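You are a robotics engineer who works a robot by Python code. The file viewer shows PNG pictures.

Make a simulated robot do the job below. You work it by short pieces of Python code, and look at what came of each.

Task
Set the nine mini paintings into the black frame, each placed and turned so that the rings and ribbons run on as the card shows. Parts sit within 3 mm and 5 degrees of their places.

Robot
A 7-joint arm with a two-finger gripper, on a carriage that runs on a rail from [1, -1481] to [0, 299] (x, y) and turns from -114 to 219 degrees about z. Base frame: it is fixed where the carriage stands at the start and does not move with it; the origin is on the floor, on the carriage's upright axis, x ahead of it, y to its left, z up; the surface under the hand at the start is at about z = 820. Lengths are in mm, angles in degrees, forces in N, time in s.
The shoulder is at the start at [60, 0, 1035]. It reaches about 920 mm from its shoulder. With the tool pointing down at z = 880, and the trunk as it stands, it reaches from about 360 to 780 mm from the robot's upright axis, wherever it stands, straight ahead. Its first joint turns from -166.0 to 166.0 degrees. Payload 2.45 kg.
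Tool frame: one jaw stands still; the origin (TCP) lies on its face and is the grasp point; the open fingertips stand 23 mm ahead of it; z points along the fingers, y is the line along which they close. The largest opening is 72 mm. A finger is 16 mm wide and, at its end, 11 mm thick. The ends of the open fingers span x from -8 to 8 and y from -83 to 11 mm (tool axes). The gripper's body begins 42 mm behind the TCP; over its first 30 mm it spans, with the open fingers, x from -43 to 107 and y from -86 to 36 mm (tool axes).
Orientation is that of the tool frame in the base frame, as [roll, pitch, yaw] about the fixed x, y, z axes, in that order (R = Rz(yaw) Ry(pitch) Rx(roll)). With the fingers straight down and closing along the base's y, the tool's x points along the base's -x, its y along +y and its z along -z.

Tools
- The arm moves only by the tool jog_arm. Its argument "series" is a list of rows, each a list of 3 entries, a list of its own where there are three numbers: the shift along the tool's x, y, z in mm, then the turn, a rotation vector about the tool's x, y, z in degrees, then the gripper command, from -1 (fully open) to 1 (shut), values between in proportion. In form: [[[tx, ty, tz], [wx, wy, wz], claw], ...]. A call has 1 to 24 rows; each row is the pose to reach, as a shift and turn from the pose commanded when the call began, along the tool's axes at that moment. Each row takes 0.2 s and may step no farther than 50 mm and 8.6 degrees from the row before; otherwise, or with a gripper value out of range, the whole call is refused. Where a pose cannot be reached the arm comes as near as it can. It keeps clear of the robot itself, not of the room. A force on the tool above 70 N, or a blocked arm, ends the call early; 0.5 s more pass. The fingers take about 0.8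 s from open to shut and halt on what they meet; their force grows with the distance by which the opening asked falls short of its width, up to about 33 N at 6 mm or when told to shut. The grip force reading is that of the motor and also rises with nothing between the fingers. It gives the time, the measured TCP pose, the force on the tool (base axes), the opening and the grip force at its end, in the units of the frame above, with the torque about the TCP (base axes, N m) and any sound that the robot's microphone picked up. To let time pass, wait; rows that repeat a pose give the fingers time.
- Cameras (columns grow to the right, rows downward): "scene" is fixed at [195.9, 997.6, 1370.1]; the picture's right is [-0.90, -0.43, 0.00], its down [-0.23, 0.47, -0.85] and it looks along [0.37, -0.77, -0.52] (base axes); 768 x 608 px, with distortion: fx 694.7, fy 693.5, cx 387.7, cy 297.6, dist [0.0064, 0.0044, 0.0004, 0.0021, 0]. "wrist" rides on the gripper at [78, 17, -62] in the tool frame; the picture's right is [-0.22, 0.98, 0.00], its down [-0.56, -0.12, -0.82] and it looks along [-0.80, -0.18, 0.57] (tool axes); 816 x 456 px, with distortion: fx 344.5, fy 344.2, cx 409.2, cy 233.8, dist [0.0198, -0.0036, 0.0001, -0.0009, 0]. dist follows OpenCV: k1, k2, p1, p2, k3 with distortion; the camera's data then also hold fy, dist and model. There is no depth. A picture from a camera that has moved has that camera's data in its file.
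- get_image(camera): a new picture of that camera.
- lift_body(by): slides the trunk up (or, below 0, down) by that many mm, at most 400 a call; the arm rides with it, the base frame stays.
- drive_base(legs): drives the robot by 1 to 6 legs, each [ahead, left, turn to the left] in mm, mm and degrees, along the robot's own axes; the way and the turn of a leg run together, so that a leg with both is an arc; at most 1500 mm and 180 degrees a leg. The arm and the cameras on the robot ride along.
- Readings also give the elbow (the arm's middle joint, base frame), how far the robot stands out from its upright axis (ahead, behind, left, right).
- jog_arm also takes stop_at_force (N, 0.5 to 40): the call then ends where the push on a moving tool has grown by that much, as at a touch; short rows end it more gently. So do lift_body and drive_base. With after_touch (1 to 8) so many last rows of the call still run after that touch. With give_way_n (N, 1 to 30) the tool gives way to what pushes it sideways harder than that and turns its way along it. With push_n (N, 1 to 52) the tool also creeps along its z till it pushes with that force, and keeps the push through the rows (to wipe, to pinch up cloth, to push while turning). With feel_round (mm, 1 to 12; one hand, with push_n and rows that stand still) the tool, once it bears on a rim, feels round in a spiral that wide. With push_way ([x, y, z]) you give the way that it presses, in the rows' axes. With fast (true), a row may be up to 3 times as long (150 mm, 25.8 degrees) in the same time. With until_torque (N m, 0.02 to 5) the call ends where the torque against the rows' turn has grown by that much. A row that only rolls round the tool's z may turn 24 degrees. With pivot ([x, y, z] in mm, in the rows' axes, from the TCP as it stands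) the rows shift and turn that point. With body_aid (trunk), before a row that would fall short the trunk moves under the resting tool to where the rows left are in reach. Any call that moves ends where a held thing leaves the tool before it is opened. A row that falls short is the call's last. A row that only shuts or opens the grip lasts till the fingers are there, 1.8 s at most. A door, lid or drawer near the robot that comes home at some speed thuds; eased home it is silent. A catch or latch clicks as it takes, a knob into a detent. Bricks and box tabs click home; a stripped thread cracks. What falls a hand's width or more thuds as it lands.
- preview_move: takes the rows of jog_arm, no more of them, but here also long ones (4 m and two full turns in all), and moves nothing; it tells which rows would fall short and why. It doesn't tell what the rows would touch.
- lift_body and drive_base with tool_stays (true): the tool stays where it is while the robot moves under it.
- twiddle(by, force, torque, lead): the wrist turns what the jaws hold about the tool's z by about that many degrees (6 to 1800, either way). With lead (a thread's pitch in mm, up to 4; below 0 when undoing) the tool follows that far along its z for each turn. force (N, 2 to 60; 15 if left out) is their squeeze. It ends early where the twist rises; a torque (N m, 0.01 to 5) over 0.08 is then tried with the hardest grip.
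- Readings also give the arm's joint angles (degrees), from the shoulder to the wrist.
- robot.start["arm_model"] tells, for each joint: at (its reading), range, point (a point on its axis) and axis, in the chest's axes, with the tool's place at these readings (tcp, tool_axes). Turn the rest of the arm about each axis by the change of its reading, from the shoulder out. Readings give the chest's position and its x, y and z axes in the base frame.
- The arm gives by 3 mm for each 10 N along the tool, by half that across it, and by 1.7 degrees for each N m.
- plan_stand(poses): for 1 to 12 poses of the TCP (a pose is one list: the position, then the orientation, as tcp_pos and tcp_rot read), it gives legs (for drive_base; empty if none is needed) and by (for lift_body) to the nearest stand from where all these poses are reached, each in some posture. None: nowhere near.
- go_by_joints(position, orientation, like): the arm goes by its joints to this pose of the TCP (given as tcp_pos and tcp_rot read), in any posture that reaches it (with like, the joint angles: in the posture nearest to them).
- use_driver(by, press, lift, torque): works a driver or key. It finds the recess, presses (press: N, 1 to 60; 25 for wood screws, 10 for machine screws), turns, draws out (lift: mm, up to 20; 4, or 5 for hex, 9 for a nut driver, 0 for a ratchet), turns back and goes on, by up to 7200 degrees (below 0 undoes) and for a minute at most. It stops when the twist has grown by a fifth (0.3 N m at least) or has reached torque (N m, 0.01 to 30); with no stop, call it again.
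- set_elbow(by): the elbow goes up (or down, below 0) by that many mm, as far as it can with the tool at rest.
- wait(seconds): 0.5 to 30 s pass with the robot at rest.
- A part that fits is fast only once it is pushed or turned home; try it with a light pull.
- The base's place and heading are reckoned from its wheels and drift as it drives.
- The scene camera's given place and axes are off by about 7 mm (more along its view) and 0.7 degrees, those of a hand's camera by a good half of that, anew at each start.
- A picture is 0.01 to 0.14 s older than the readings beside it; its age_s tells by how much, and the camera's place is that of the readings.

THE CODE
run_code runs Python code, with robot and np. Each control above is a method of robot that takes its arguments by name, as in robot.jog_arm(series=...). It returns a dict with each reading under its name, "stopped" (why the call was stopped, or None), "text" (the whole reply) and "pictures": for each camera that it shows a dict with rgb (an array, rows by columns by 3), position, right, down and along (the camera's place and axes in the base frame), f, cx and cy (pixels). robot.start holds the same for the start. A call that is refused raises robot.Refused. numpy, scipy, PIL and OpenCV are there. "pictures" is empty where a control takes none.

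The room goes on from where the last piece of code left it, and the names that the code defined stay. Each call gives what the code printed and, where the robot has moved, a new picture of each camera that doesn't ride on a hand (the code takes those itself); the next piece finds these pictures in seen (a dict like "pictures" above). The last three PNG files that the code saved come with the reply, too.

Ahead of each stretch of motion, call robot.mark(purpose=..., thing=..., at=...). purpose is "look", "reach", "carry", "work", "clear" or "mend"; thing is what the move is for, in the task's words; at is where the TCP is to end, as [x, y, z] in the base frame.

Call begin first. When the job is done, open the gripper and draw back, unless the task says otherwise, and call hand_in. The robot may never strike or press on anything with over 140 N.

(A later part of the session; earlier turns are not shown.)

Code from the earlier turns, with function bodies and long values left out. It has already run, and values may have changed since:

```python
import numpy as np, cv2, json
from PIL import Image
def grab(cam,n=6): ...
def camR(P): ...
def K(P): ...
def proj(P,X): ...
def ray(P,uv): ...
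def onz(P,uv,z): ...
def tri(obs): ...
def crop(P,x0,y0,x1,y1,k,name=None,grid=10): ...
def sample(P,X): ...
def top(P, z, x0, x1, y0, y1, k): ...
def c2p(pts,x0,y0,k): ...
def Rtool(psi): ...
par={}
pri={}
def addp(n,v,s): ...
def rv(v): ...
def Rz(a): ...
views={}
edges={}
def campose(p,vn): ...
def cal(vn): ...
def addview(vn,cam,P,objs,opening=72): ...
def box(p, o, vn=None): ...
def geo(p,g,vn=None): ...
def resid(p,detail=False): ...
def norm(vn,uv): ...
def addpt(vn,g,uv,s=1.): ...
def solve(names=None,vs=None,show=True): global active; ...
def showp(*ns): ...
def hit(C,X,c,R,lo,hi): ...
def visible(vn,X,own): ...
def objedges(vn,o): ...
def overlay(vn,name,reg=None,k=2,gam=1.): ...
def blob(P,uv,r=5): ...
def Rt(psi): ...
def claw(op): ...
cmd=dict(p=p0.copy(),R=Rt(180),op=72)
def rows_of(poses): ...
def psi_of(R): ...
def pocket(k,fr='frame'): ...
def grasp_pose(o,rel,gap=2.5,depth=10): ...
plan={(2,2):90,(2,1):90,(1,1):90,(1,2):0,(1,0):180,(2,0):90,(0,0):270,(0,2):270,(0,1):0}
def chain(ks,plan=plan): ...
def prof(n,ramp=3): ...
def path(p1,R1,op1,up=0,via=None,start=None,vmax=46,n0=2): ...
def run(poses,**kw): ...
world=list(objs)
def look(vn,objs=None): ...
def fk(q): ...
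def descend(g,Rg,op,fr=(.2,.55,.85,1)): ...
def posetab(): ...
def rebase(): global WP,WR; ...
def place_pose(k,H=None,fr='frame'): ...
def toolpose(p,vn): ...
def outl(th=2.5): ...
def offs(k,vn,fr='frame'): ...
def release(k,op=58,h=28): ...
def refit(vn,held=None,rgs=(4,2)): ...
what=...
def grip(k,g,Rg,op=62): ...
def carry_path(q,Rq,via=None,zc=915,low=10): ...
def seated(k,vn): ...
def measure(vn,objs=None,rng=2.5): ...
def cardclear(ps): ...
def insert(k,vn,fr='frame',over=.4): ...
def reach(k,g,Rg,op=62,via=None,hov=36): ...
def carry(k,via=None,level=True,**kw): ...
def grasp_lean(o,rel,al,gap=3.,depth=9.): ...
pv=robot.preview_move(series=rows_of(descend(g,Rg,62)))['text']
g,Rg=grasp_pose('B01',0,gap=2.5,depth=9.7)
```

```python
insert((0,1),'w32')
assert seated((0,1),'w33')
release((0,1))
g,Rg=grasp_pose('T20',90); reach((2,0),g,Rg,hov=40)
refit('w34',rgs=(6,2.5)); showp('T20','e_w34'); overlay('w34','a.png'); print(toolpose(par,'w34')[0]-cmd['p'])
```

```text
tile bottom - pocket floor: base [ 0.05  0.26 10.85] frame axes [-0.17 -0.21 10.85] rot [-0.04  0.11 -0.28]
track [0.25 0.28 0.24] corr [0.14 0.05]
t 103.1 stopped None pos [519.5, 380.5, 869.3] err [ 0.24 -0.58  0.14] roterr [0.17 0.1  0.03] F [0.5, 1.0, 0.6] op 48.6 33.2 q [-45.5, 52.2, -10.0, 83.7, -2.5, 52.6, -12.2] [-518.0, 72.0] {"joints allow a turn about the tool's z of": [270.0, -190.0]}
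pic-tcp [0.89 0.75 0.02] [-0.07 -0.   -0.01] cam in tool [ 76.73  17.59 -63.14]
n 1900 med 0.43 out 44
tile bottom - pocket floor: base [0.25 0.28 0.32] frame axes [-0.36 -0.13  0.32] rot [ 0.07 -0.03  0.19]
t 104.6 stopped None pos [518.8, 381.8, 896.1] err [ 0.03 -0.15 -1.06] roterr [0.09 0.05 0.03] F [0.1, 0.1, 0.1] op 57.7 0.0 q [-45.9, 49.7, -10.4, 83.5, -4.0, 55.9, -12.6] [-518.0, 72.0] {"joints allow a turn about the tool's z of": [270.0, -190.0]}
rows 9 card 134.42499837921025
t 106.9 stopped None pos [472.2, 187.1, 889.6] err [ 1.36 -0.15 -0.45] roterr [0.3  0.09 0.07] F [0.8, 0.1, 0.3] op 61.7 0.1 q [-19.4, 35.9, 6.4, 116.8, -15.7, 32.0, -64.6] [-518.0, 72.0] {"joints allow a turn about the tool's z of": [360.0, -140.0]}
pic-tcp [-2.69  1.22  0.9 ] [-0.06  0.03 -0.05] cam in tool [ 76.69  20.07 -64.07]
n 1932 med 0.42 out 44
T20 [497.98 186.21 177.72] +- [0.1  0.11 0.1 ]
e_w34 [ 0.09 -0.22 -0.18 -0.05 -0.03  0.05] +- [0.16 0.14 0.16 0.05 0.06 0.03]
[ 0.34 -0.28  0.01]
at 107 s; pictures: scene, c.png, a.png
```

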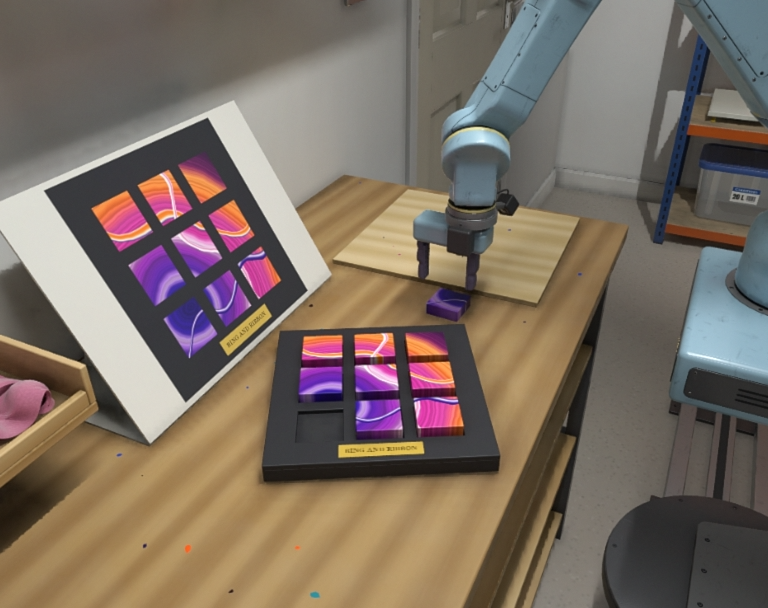

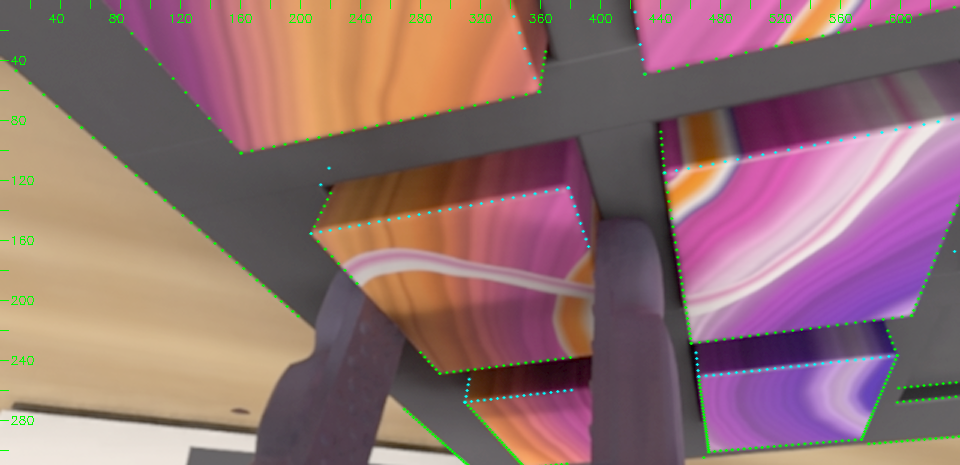

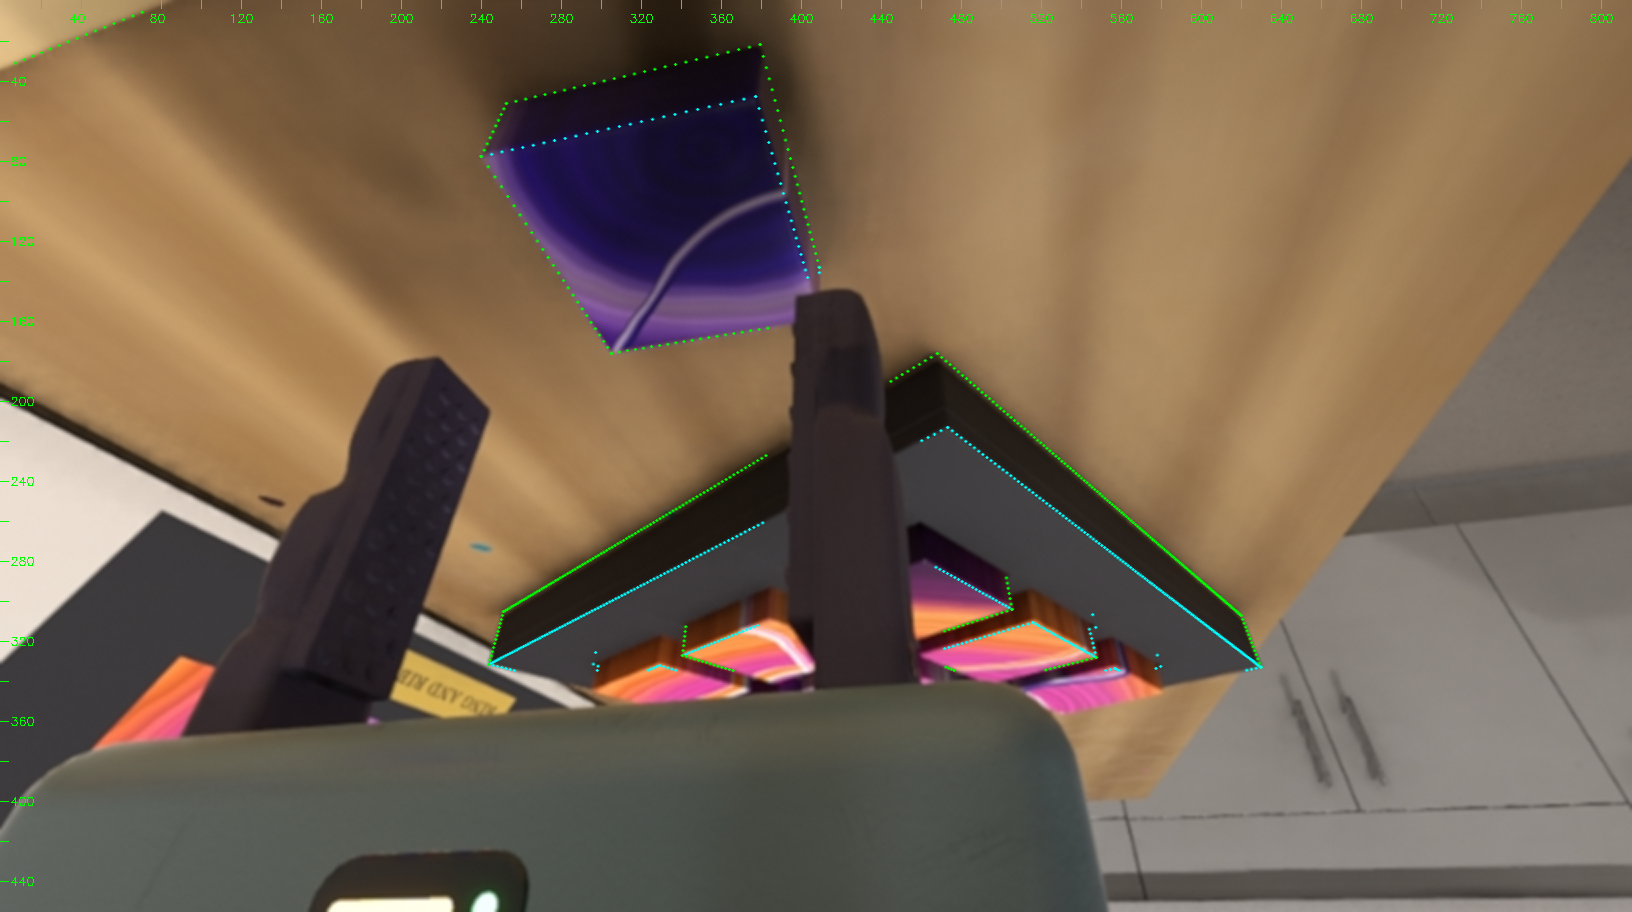

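```python
g,Rg=grasp_pose('T20',90,gap=2.4,depth=9.6)
grip((2,0),g,Rg)
refit('w35','H20'); showp('H20')
carry((2,0))
refit('w36','H20'); offs((2,0),'w36'); showp('frame','H20','e_w36')
overlay('w36','a.png',(0,0,700,340),2.3,.6); crop(grab('scene'),250,320,440,470,6,'b.png');
```

```text
t 109.2 stopped None pos [471.4, 188.1, 850.6] err [0.47 0.81 0.16] roterr [-0.2  -0.09 -0.12] F [0.4, -0.2, 0.1] op 48.5 32.3 q [-20.7, 40.8, 5.0, 117.0, -15.4, 26.1, -61.6] [-518.0, 72.0] {"joints allow a turn about the tool's z of": [360.0, -150.0]}
pic-tcp [-0.47  0.35  0.01] [ 0.17 -0.05  0.09] cam in tool [ 77.74  17.76 -62.86]
n 1946 med 0.43 out 44
H20 [ -0.75 -24.6  -90.06  13.95  -0.07   0.22] +- [0.17 0.25 0.27 0.29 0.23 0.32]
rows 13 [502.99 493.97 870.85] 299.2610583609307 card 114.17328221341768
t 112.3 stopped None pos [502.9, 494.4, 881.1] err [-0.09  0.43 -0.25] roterr [ 0.01 -0.22 -0.26] F [-0.4, 0.0, -0.5] op 48.5 32.6 q [-42.5, 60.1, 12.2, 63.1, -31.3, 67.8, -82.2] [-518.0, 72.0] {"joints allow a turn about the tool's z of": [340.0, -100.0]}
pic-tcp [ 0.19 -0.2   1.39] [-0.07 -0.15  0.06] cam in tool [ 77.97  17.32 -64.62]
n 1982 med 0.43 out 48
tile bottom - pocket floor: base [ 0.32 -0.77 11.72] frame axes [ 0.09  0.83 11.72] rot [-0.19 -0.23 -0.23]
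frame [498.83 417.13 209.2 ] +- [0.09 0.09 0.02]
H20 [ -0.65 -24.61 -90.08  13.88  -0.12   0.09] +- [0.17 0.24 0.26 0.28 0.22 0.28]
e_w36 [ 0.1  -0.68  0.2  -0.06  0.01 -0.01] +- [0.12 0.12 0.09 0.05 0.04 0.04]
at 112 s; pictures: scene, a.png, b.png
```

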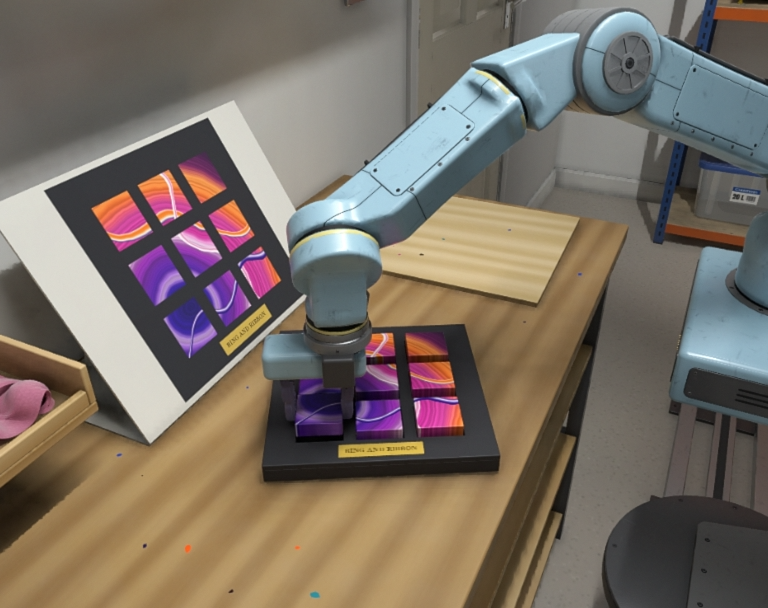

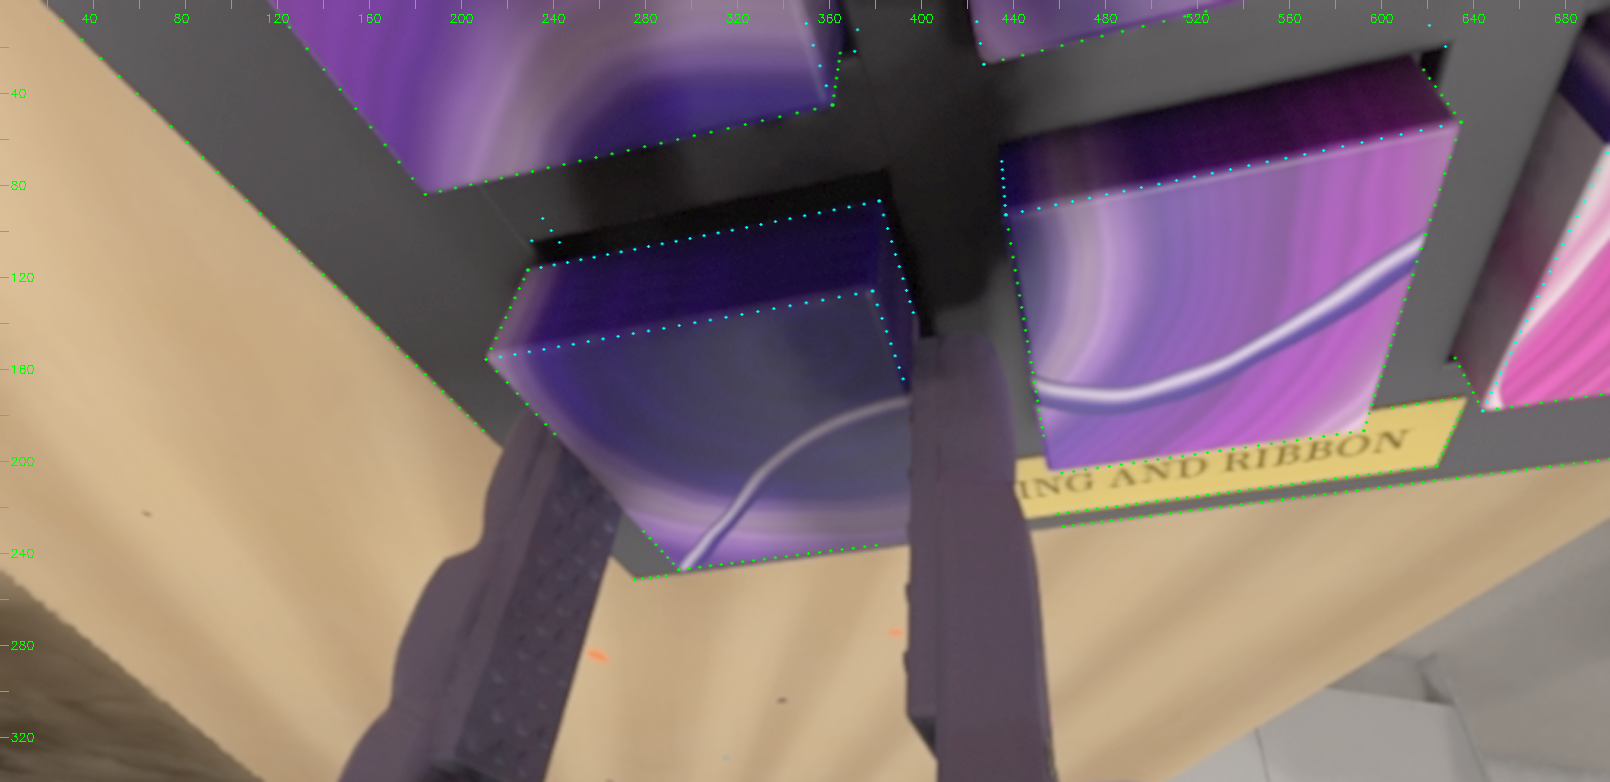

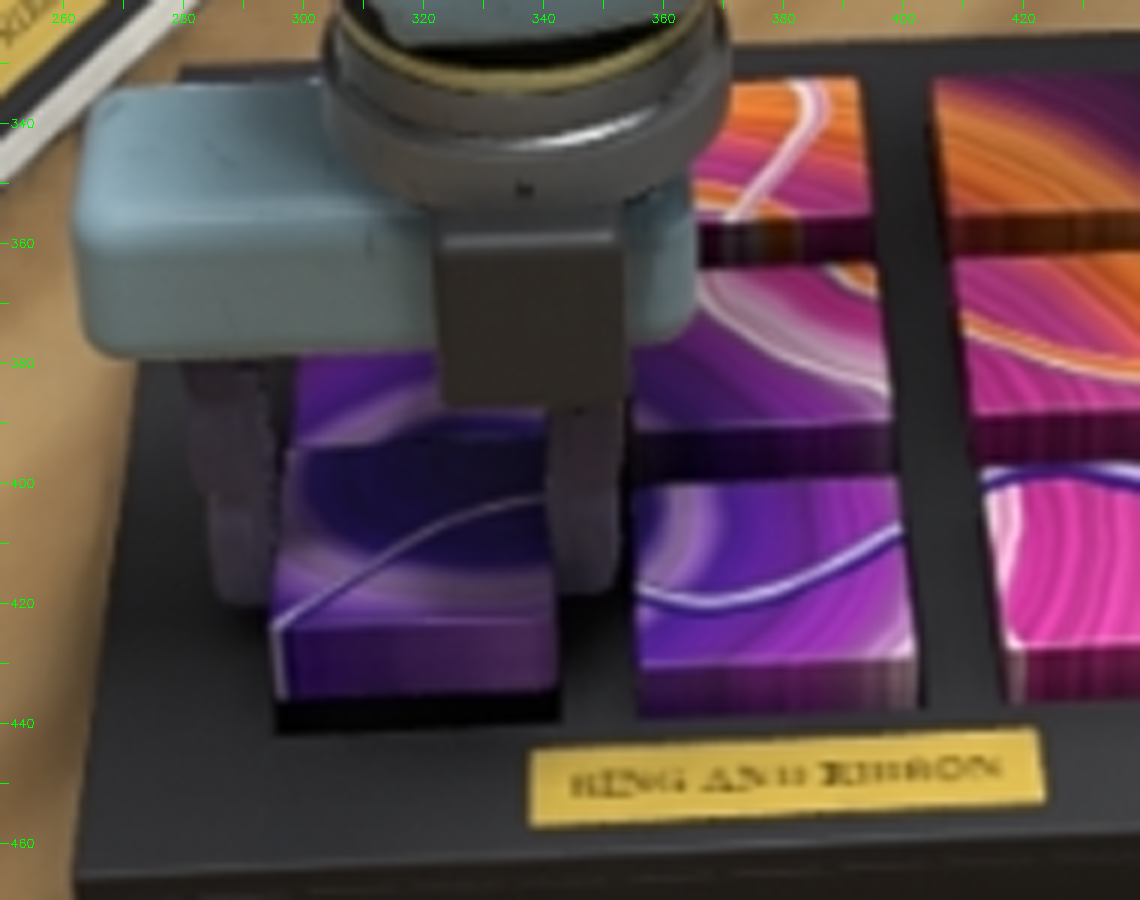

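```python
addview('s36','scene',grab('scene',10),['H20']); views['s36']['tv']='w36'
for rg in (3,2):
    for vn in ('w35','w36','s36'):
        P=views[vn]['P']; o=P['rgb']; P['rgb']=o.astype(float)*2.5; measure(vn,['H20'],rg if vn[0]=='w' else 2); P['rgb']=o
    solve()
print([k for k in edges if k[1][1]=='H20'])
showp('H20'); offs((2,0),'w36')
overlay('w36','a.png',(180,50,460,270),5,.45); overlay('s36','b.png',(270,370,370,460),9,.6)
```

```text
n 2000 med 0.43 out 49
n 2000 med 0.43 out 49
[('w35', ('c', 'H20', 4), ('c', 'H20', 5)), ('w35', ('c', 'H20', 5), ('c', 'H20', 6)), ('w35', ('c', 'H20', 2), ('c', 'H20', 3)), ('w35', ('c', 'H20', 3), ('c', 'H20', 0)), ('w35', ('c', 'H20', 0), ('c', 'H20', 4)), ('w36', ('c', 'H20', 4), ('c', 'H20', 5)), ('w36', ('c', 'H20', 5), ('c', 'H20', 6)), ('w36', ('c', 'H20', 2), ('c', 'H20', 3)), ('w36', ('c', 'H20', 3), ('c', 'H20', 0)), ('w36', ('c', 'H20', 0), ('c', 'H20', 4)), ('s36', ('c', 'H20', 0), ('c', 'H20', 1)), ('s36', ('c', 'H20', 1), ('c', 'H20', 5)), ('s36', ('c', 'H20', 5), ('c', 'H20', 6)), ('s36', ('c', 'H20', 6), ('c', 'H20', 7)), ('s36', ('c', 'H20', 3), ('c', 'H20', 7)), ('s36', ('c', 'H20', 3), ('c', 'H20', 0))]
H20 [ -0.38 -24.32 -90.07  13.61  -0.13   0.15] +- [0.1  0.1  0.15 0.2  0.19 0.18]
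tile bottom - pocket floor: base [ 0.2  -1.15 12.01] frame axes [ 0.39  1.11 12.01] rot [-0.25 -0.24 -0.22]
at 112 s; pictures: a.png, b.png
```

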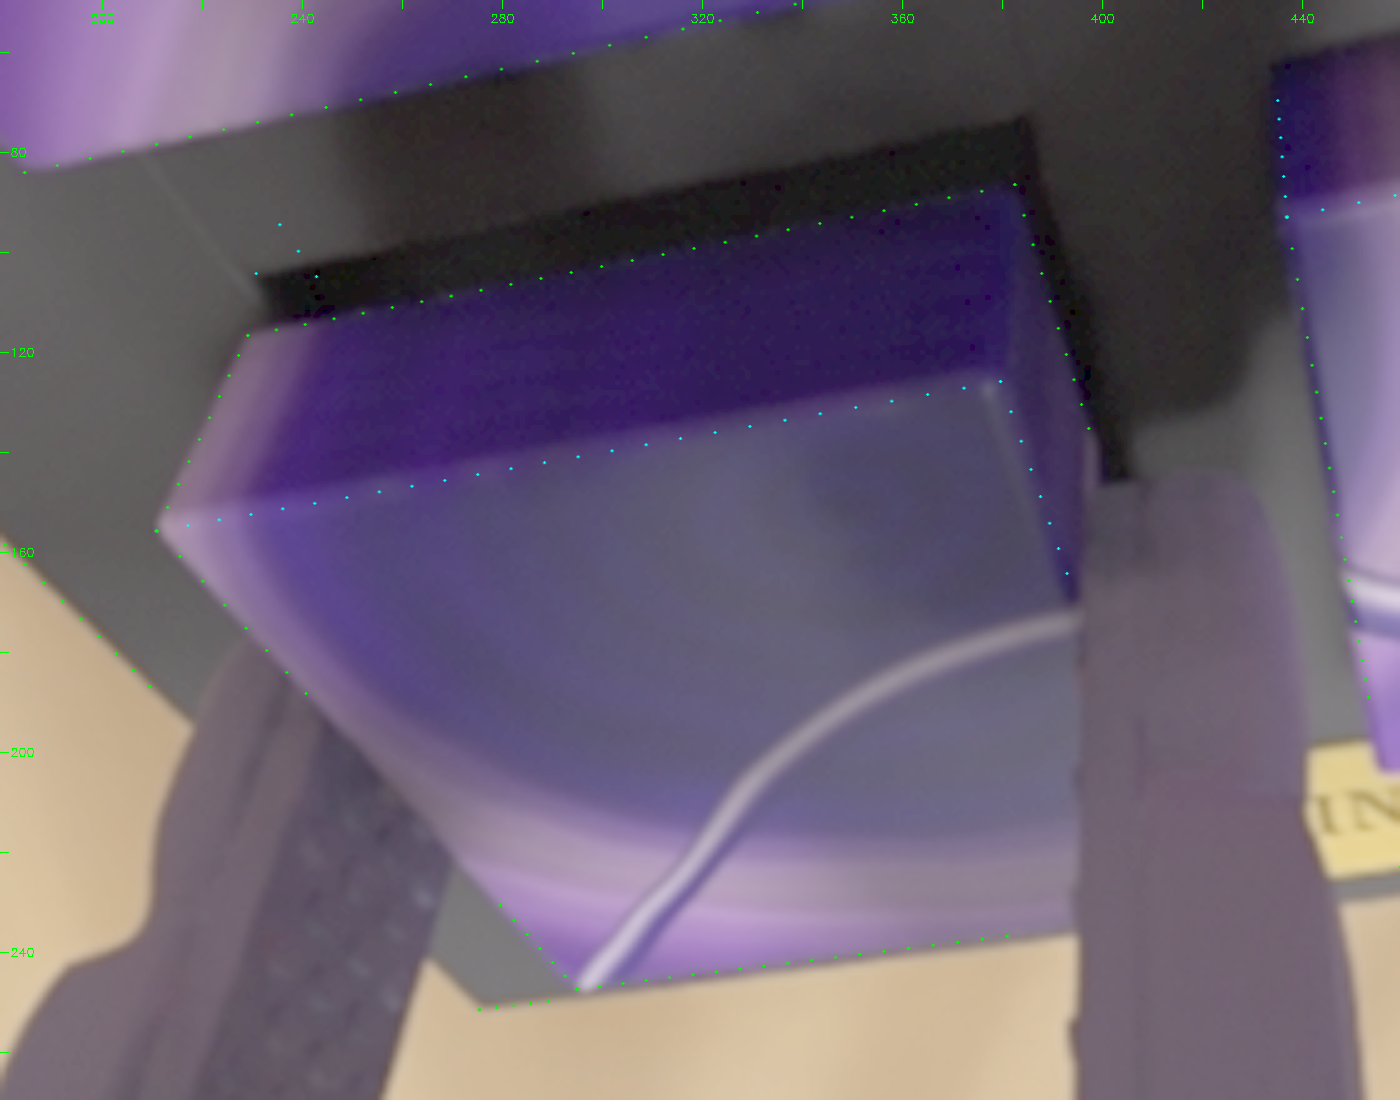

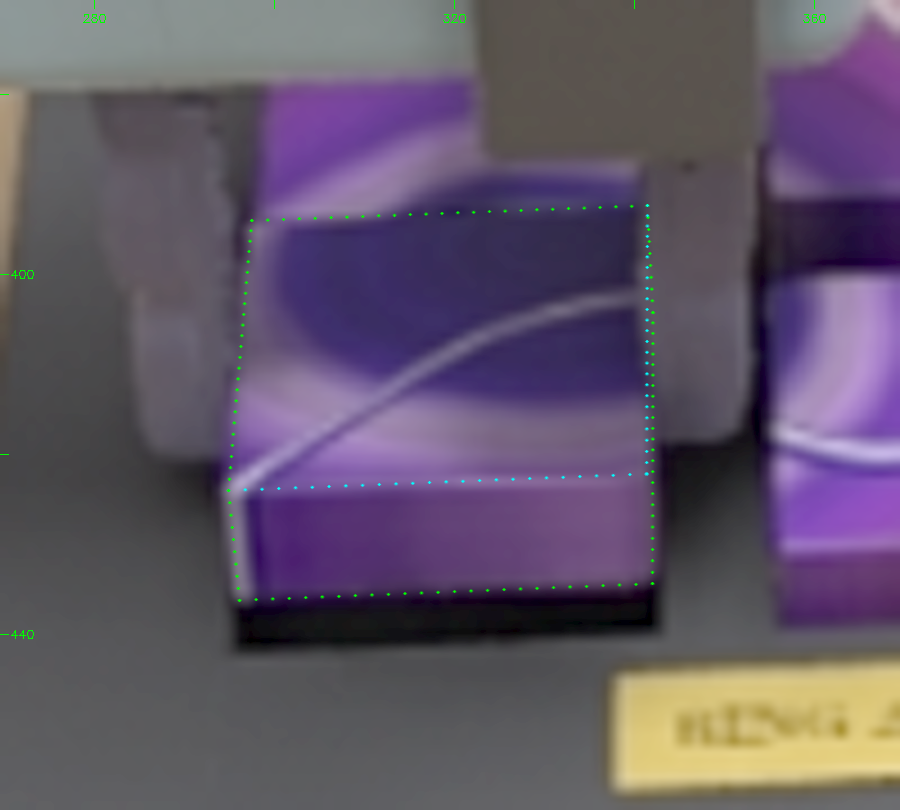

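```python
insert((2,0),'w36',over=.8)
assert seated((2,0),'w37')
pa,Ra=cmd['p'].copy(),cmd['R']; pb=pa+Ra[:,1]*1.0; end=np.array([490,240,1030.])
ps=[(pa,Ra,58),(pb+[0,0,1],Ra,58),(pb+[0,0,11],Ra,58),(pb+[0,0,28],Ra,58)]
ps+=path(end,Ra,72,via=pb+[0,-20,150],start=ps[-1])
pv=robot.preview_move(series=rows_of(ps))['text']; assert 'every row' in pv,pv
robot.mark(purpose='clear',thing=what[(2,0)],at=end.tolist())
run(ps)
c=pocket((2,0)); addp('FP20',[c[0],c[1],par['frame'][2],c[2]+par['ts'][1],0,0],3); world.append('FP20')
look('w38'); rebase(); addview('s38','scene',grab('scene',10),world)
for rg in (3,2):
    measure('w38',rng=rg); measure('s38',rng=2); solve()
Rf=Rz(par['frame'][2])
for k in sorted(plan):
    b=par['FP%d%d'%k]; print(k,Rf.T@(np.array([b[0],b[1],b[3]-18])-pocket(k)),round(b[2]-par['frame'][2],2),b[4:])
u,v=np.meshgrid(np.linspace(-125,125,750),np.linspace(125,-125,750)); X=np.stack([u,v,0*u],-1)@Rf.T+pocket((1,1))+[0,0,18]
cardim=cv2.resize(np.array(Image.open('card.png')),(750,750))
Image.fromarray(np.hstack([cardim,sample(cal('s38'),X)])).save('a.png')
crop(views['w38']['P'],0,0,816,456,2,'b.png',grid=0); crop(views['s38']['P'],250,310,510,495,6,'c.png');
```

```text
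tile bottom - pocket floor: base [ 0.2  -1.15 12.01] frame axes [ 0.39  1.11 12.01] rot [-0.25 -0.24 -0.22]
track [ 0.29 -0.57  1.15] corr [0.01 0.82]
t 113.4 stopped None pos [502.9, 495.2, 871.4] err [-0.15  0.48  1.71] roterr [-0.08 -0.27  0.02] F [-0.5, -1.1, 1.2] op 48.5 32.3 q [-42.5, 61.1, 12.2, 63.2, -31.3, 66.6, -82.0] [-518.0, 72.0] {"joints allow a turn about the tool's z of": [340.0, -100.0]}
pic-tcp [ 0.43 -0.51 -1.19] [ 0.1  -0.04  0.08] cam in tool [ 78.58  17.24 -61.79]
n 2034 med 0.43 out 50
tile bottom - pocket floor: base [-0.16 -0.48  0.39] frame axes [0.37 0.34 0.39] rot [-0.26 -0.16  0.28]
t 117.1 stopped None pos [491.5, 240.2, 1030.3] err [1.5 0.2 0.3] roterr [0.09 0.05 0.02] F [-0.9, -0.1, 0.7] op 71.8 0.1 q [-18.9, 27.0, 13.9, 101.8, -24.4, 61.1, -99.7] [-518.0, 72.0] {"joints allow a turn about the tool's z of": [360.0, -100.0]}
pic-tcp [ 0.1   1.05 -1.03] [-0.12 -0.05 -0.01] cam in tool [ 76.82  16.75 -62.23]
n 2212 med 0.44 out 62
n 2212 med 0.43 out 60
(0, 0) [ 0.47  0.32 -0.28] -0.02 [ 0.03 -0.11]
(0, 1) [ 0.14  0.64 -0.11] 0.29 [-0.07 -0.05]
(0, 2) [ 0.12 -0.56 -0.32] -0.01 [ 0.23 -0.05]
(1, 0) [-0.2  -0.61 -0.24] -0.23 [ 0.17 -0.03]
(1, 1) [-0.48  0.04 -0.2 ] 0.25 [0.1  0.03]
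(1, 2) [-0.62  0.72 -0.23] -0.1 [ 0.11 -0.03]
(2, 0) [-0.35  0.52 -0.12] 0.57 [-0.24  0.07]
(2, 1) [-0.76 -0.65 -0.3 ] 0.03 [ 0.16 -0.15]
(2, 2) [-0.64  0.33 -0.1 ] 0.27 [-0.29  0.13]
at 117 s; pictures: scene, a.png, b.png, c.png
```

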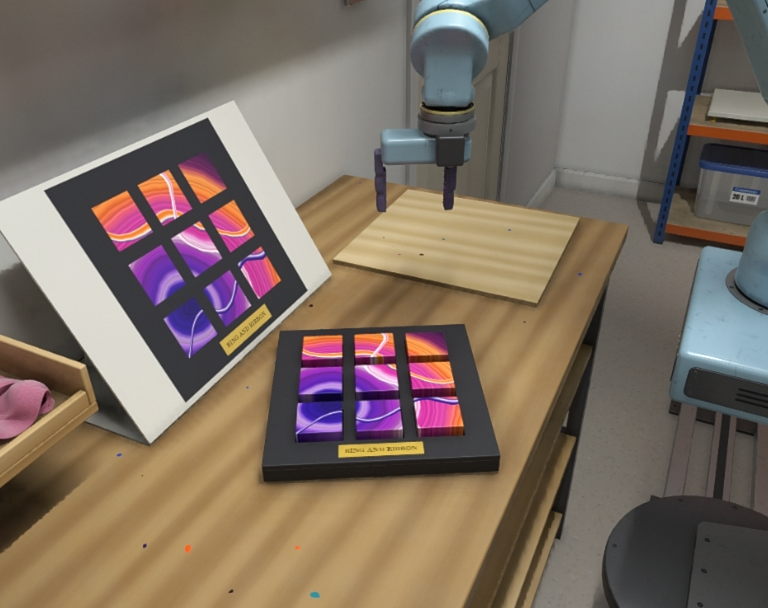

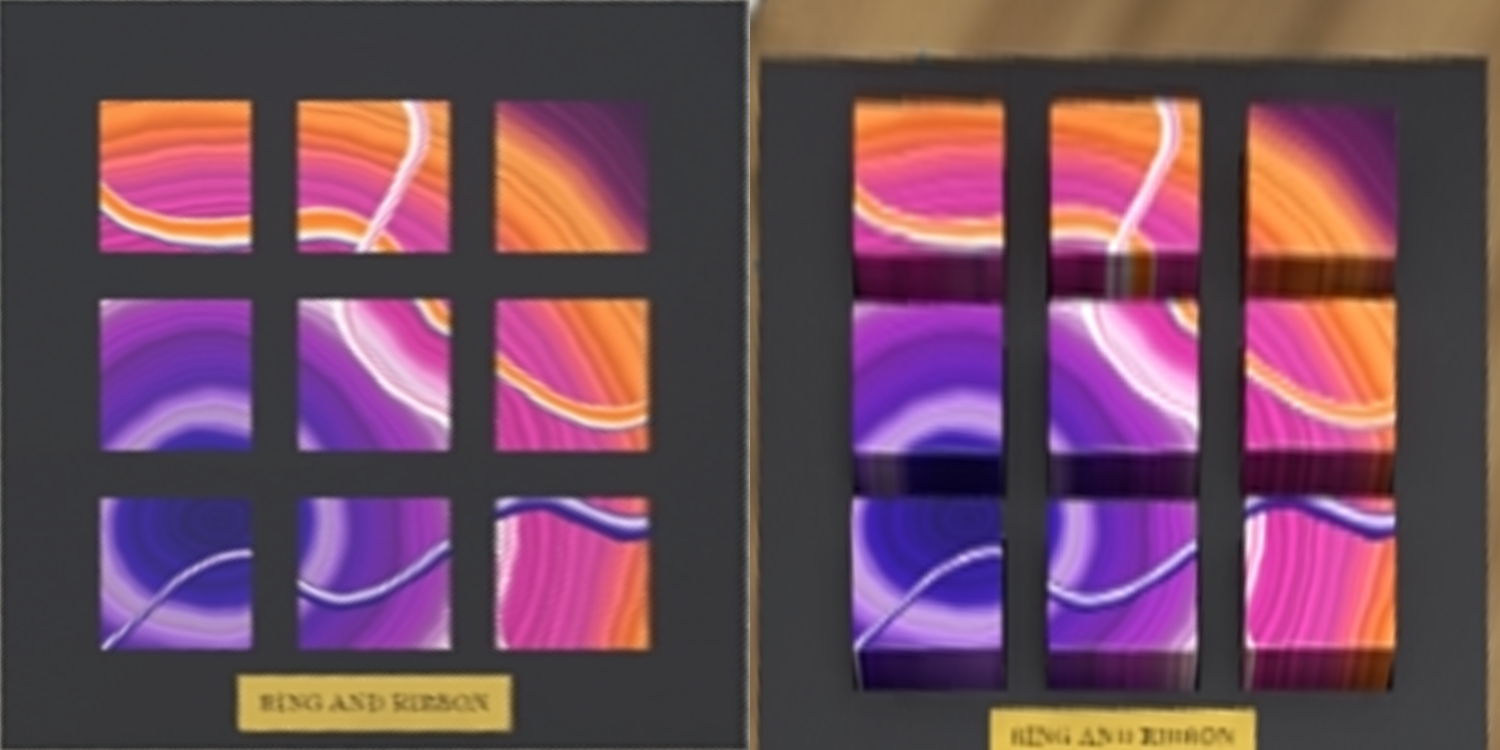

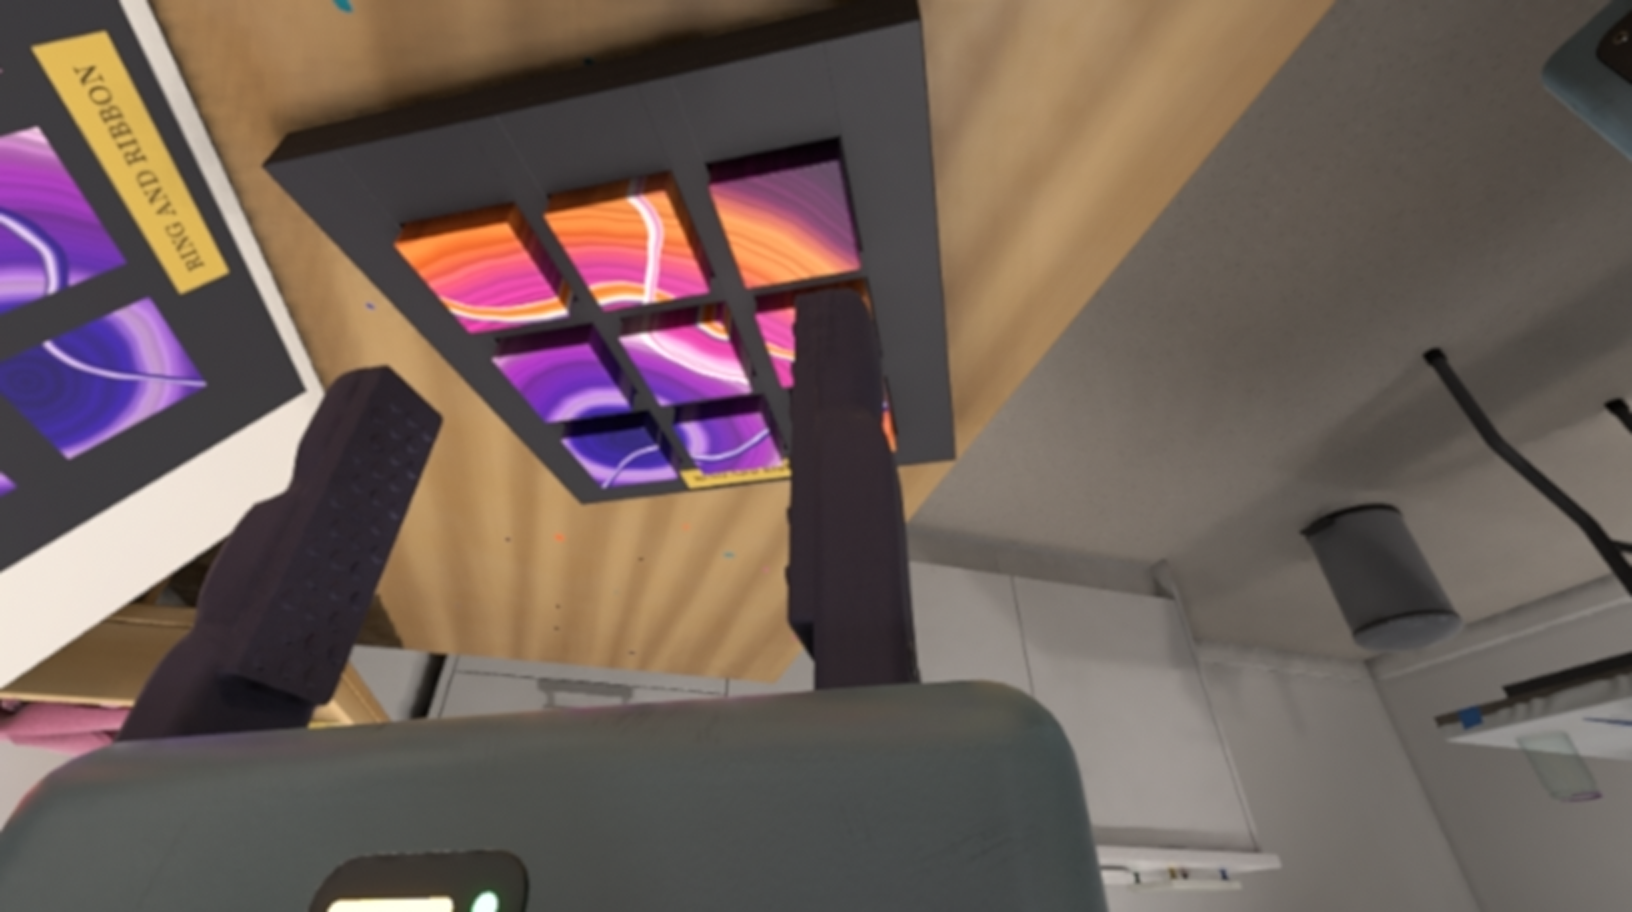

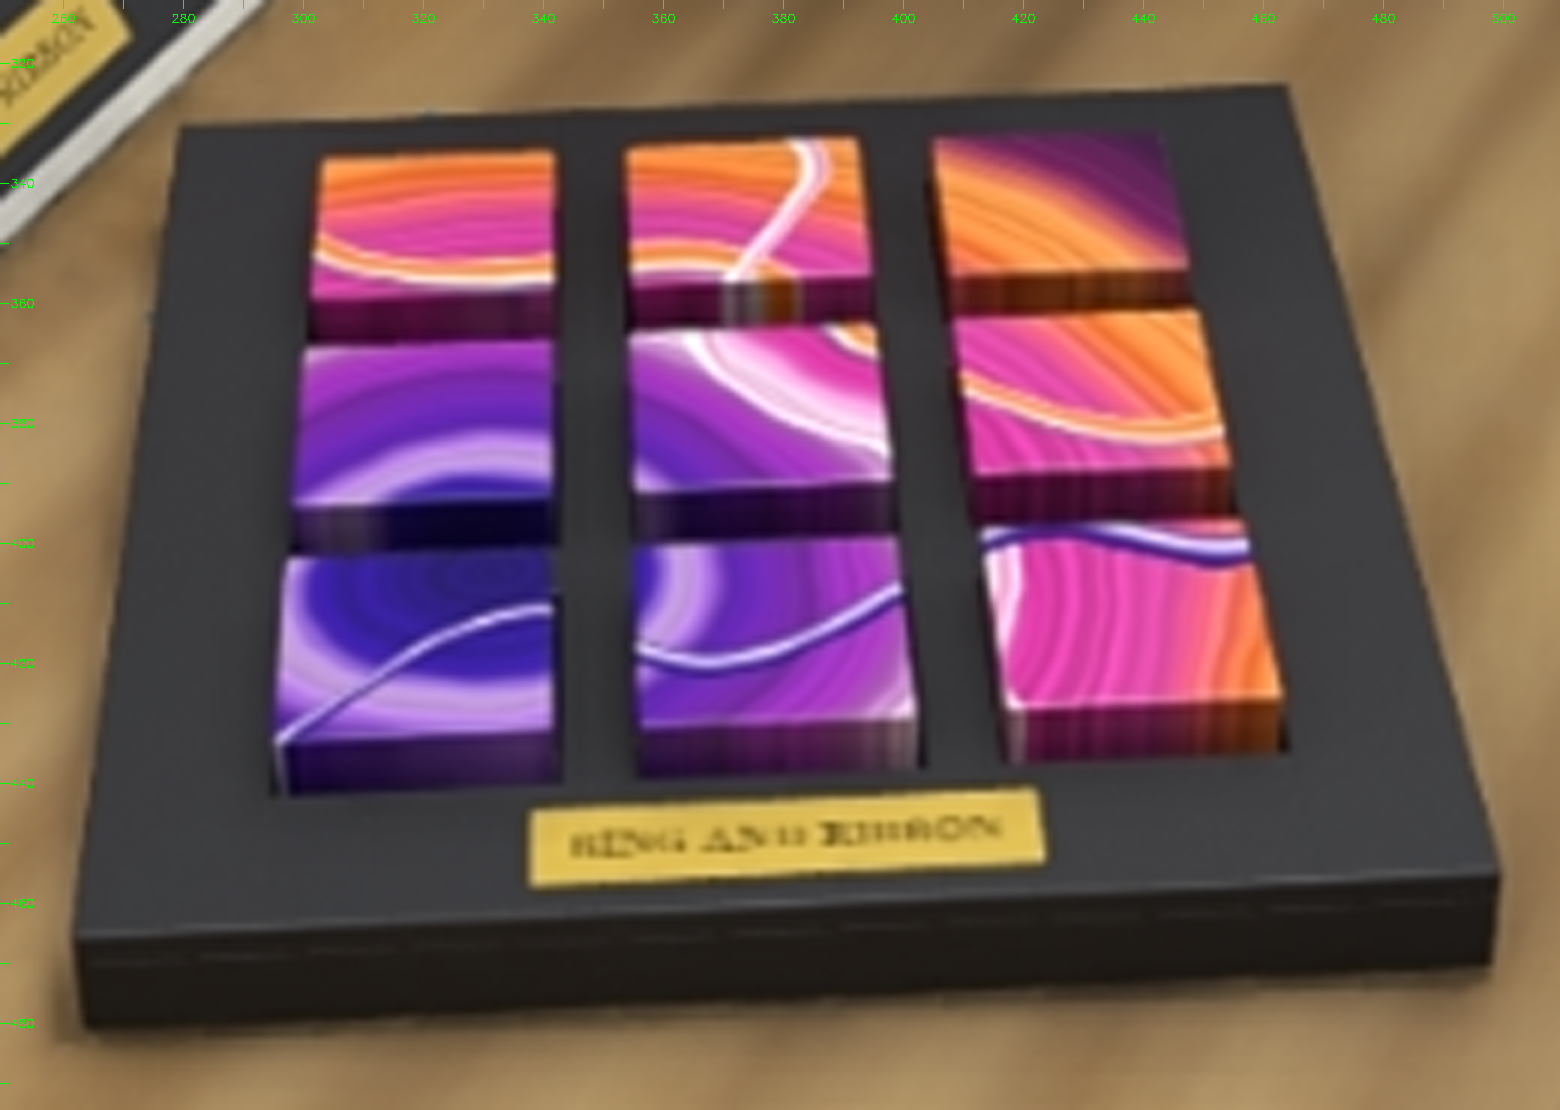

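Request:
hand_in()

```text
Handed in.
```

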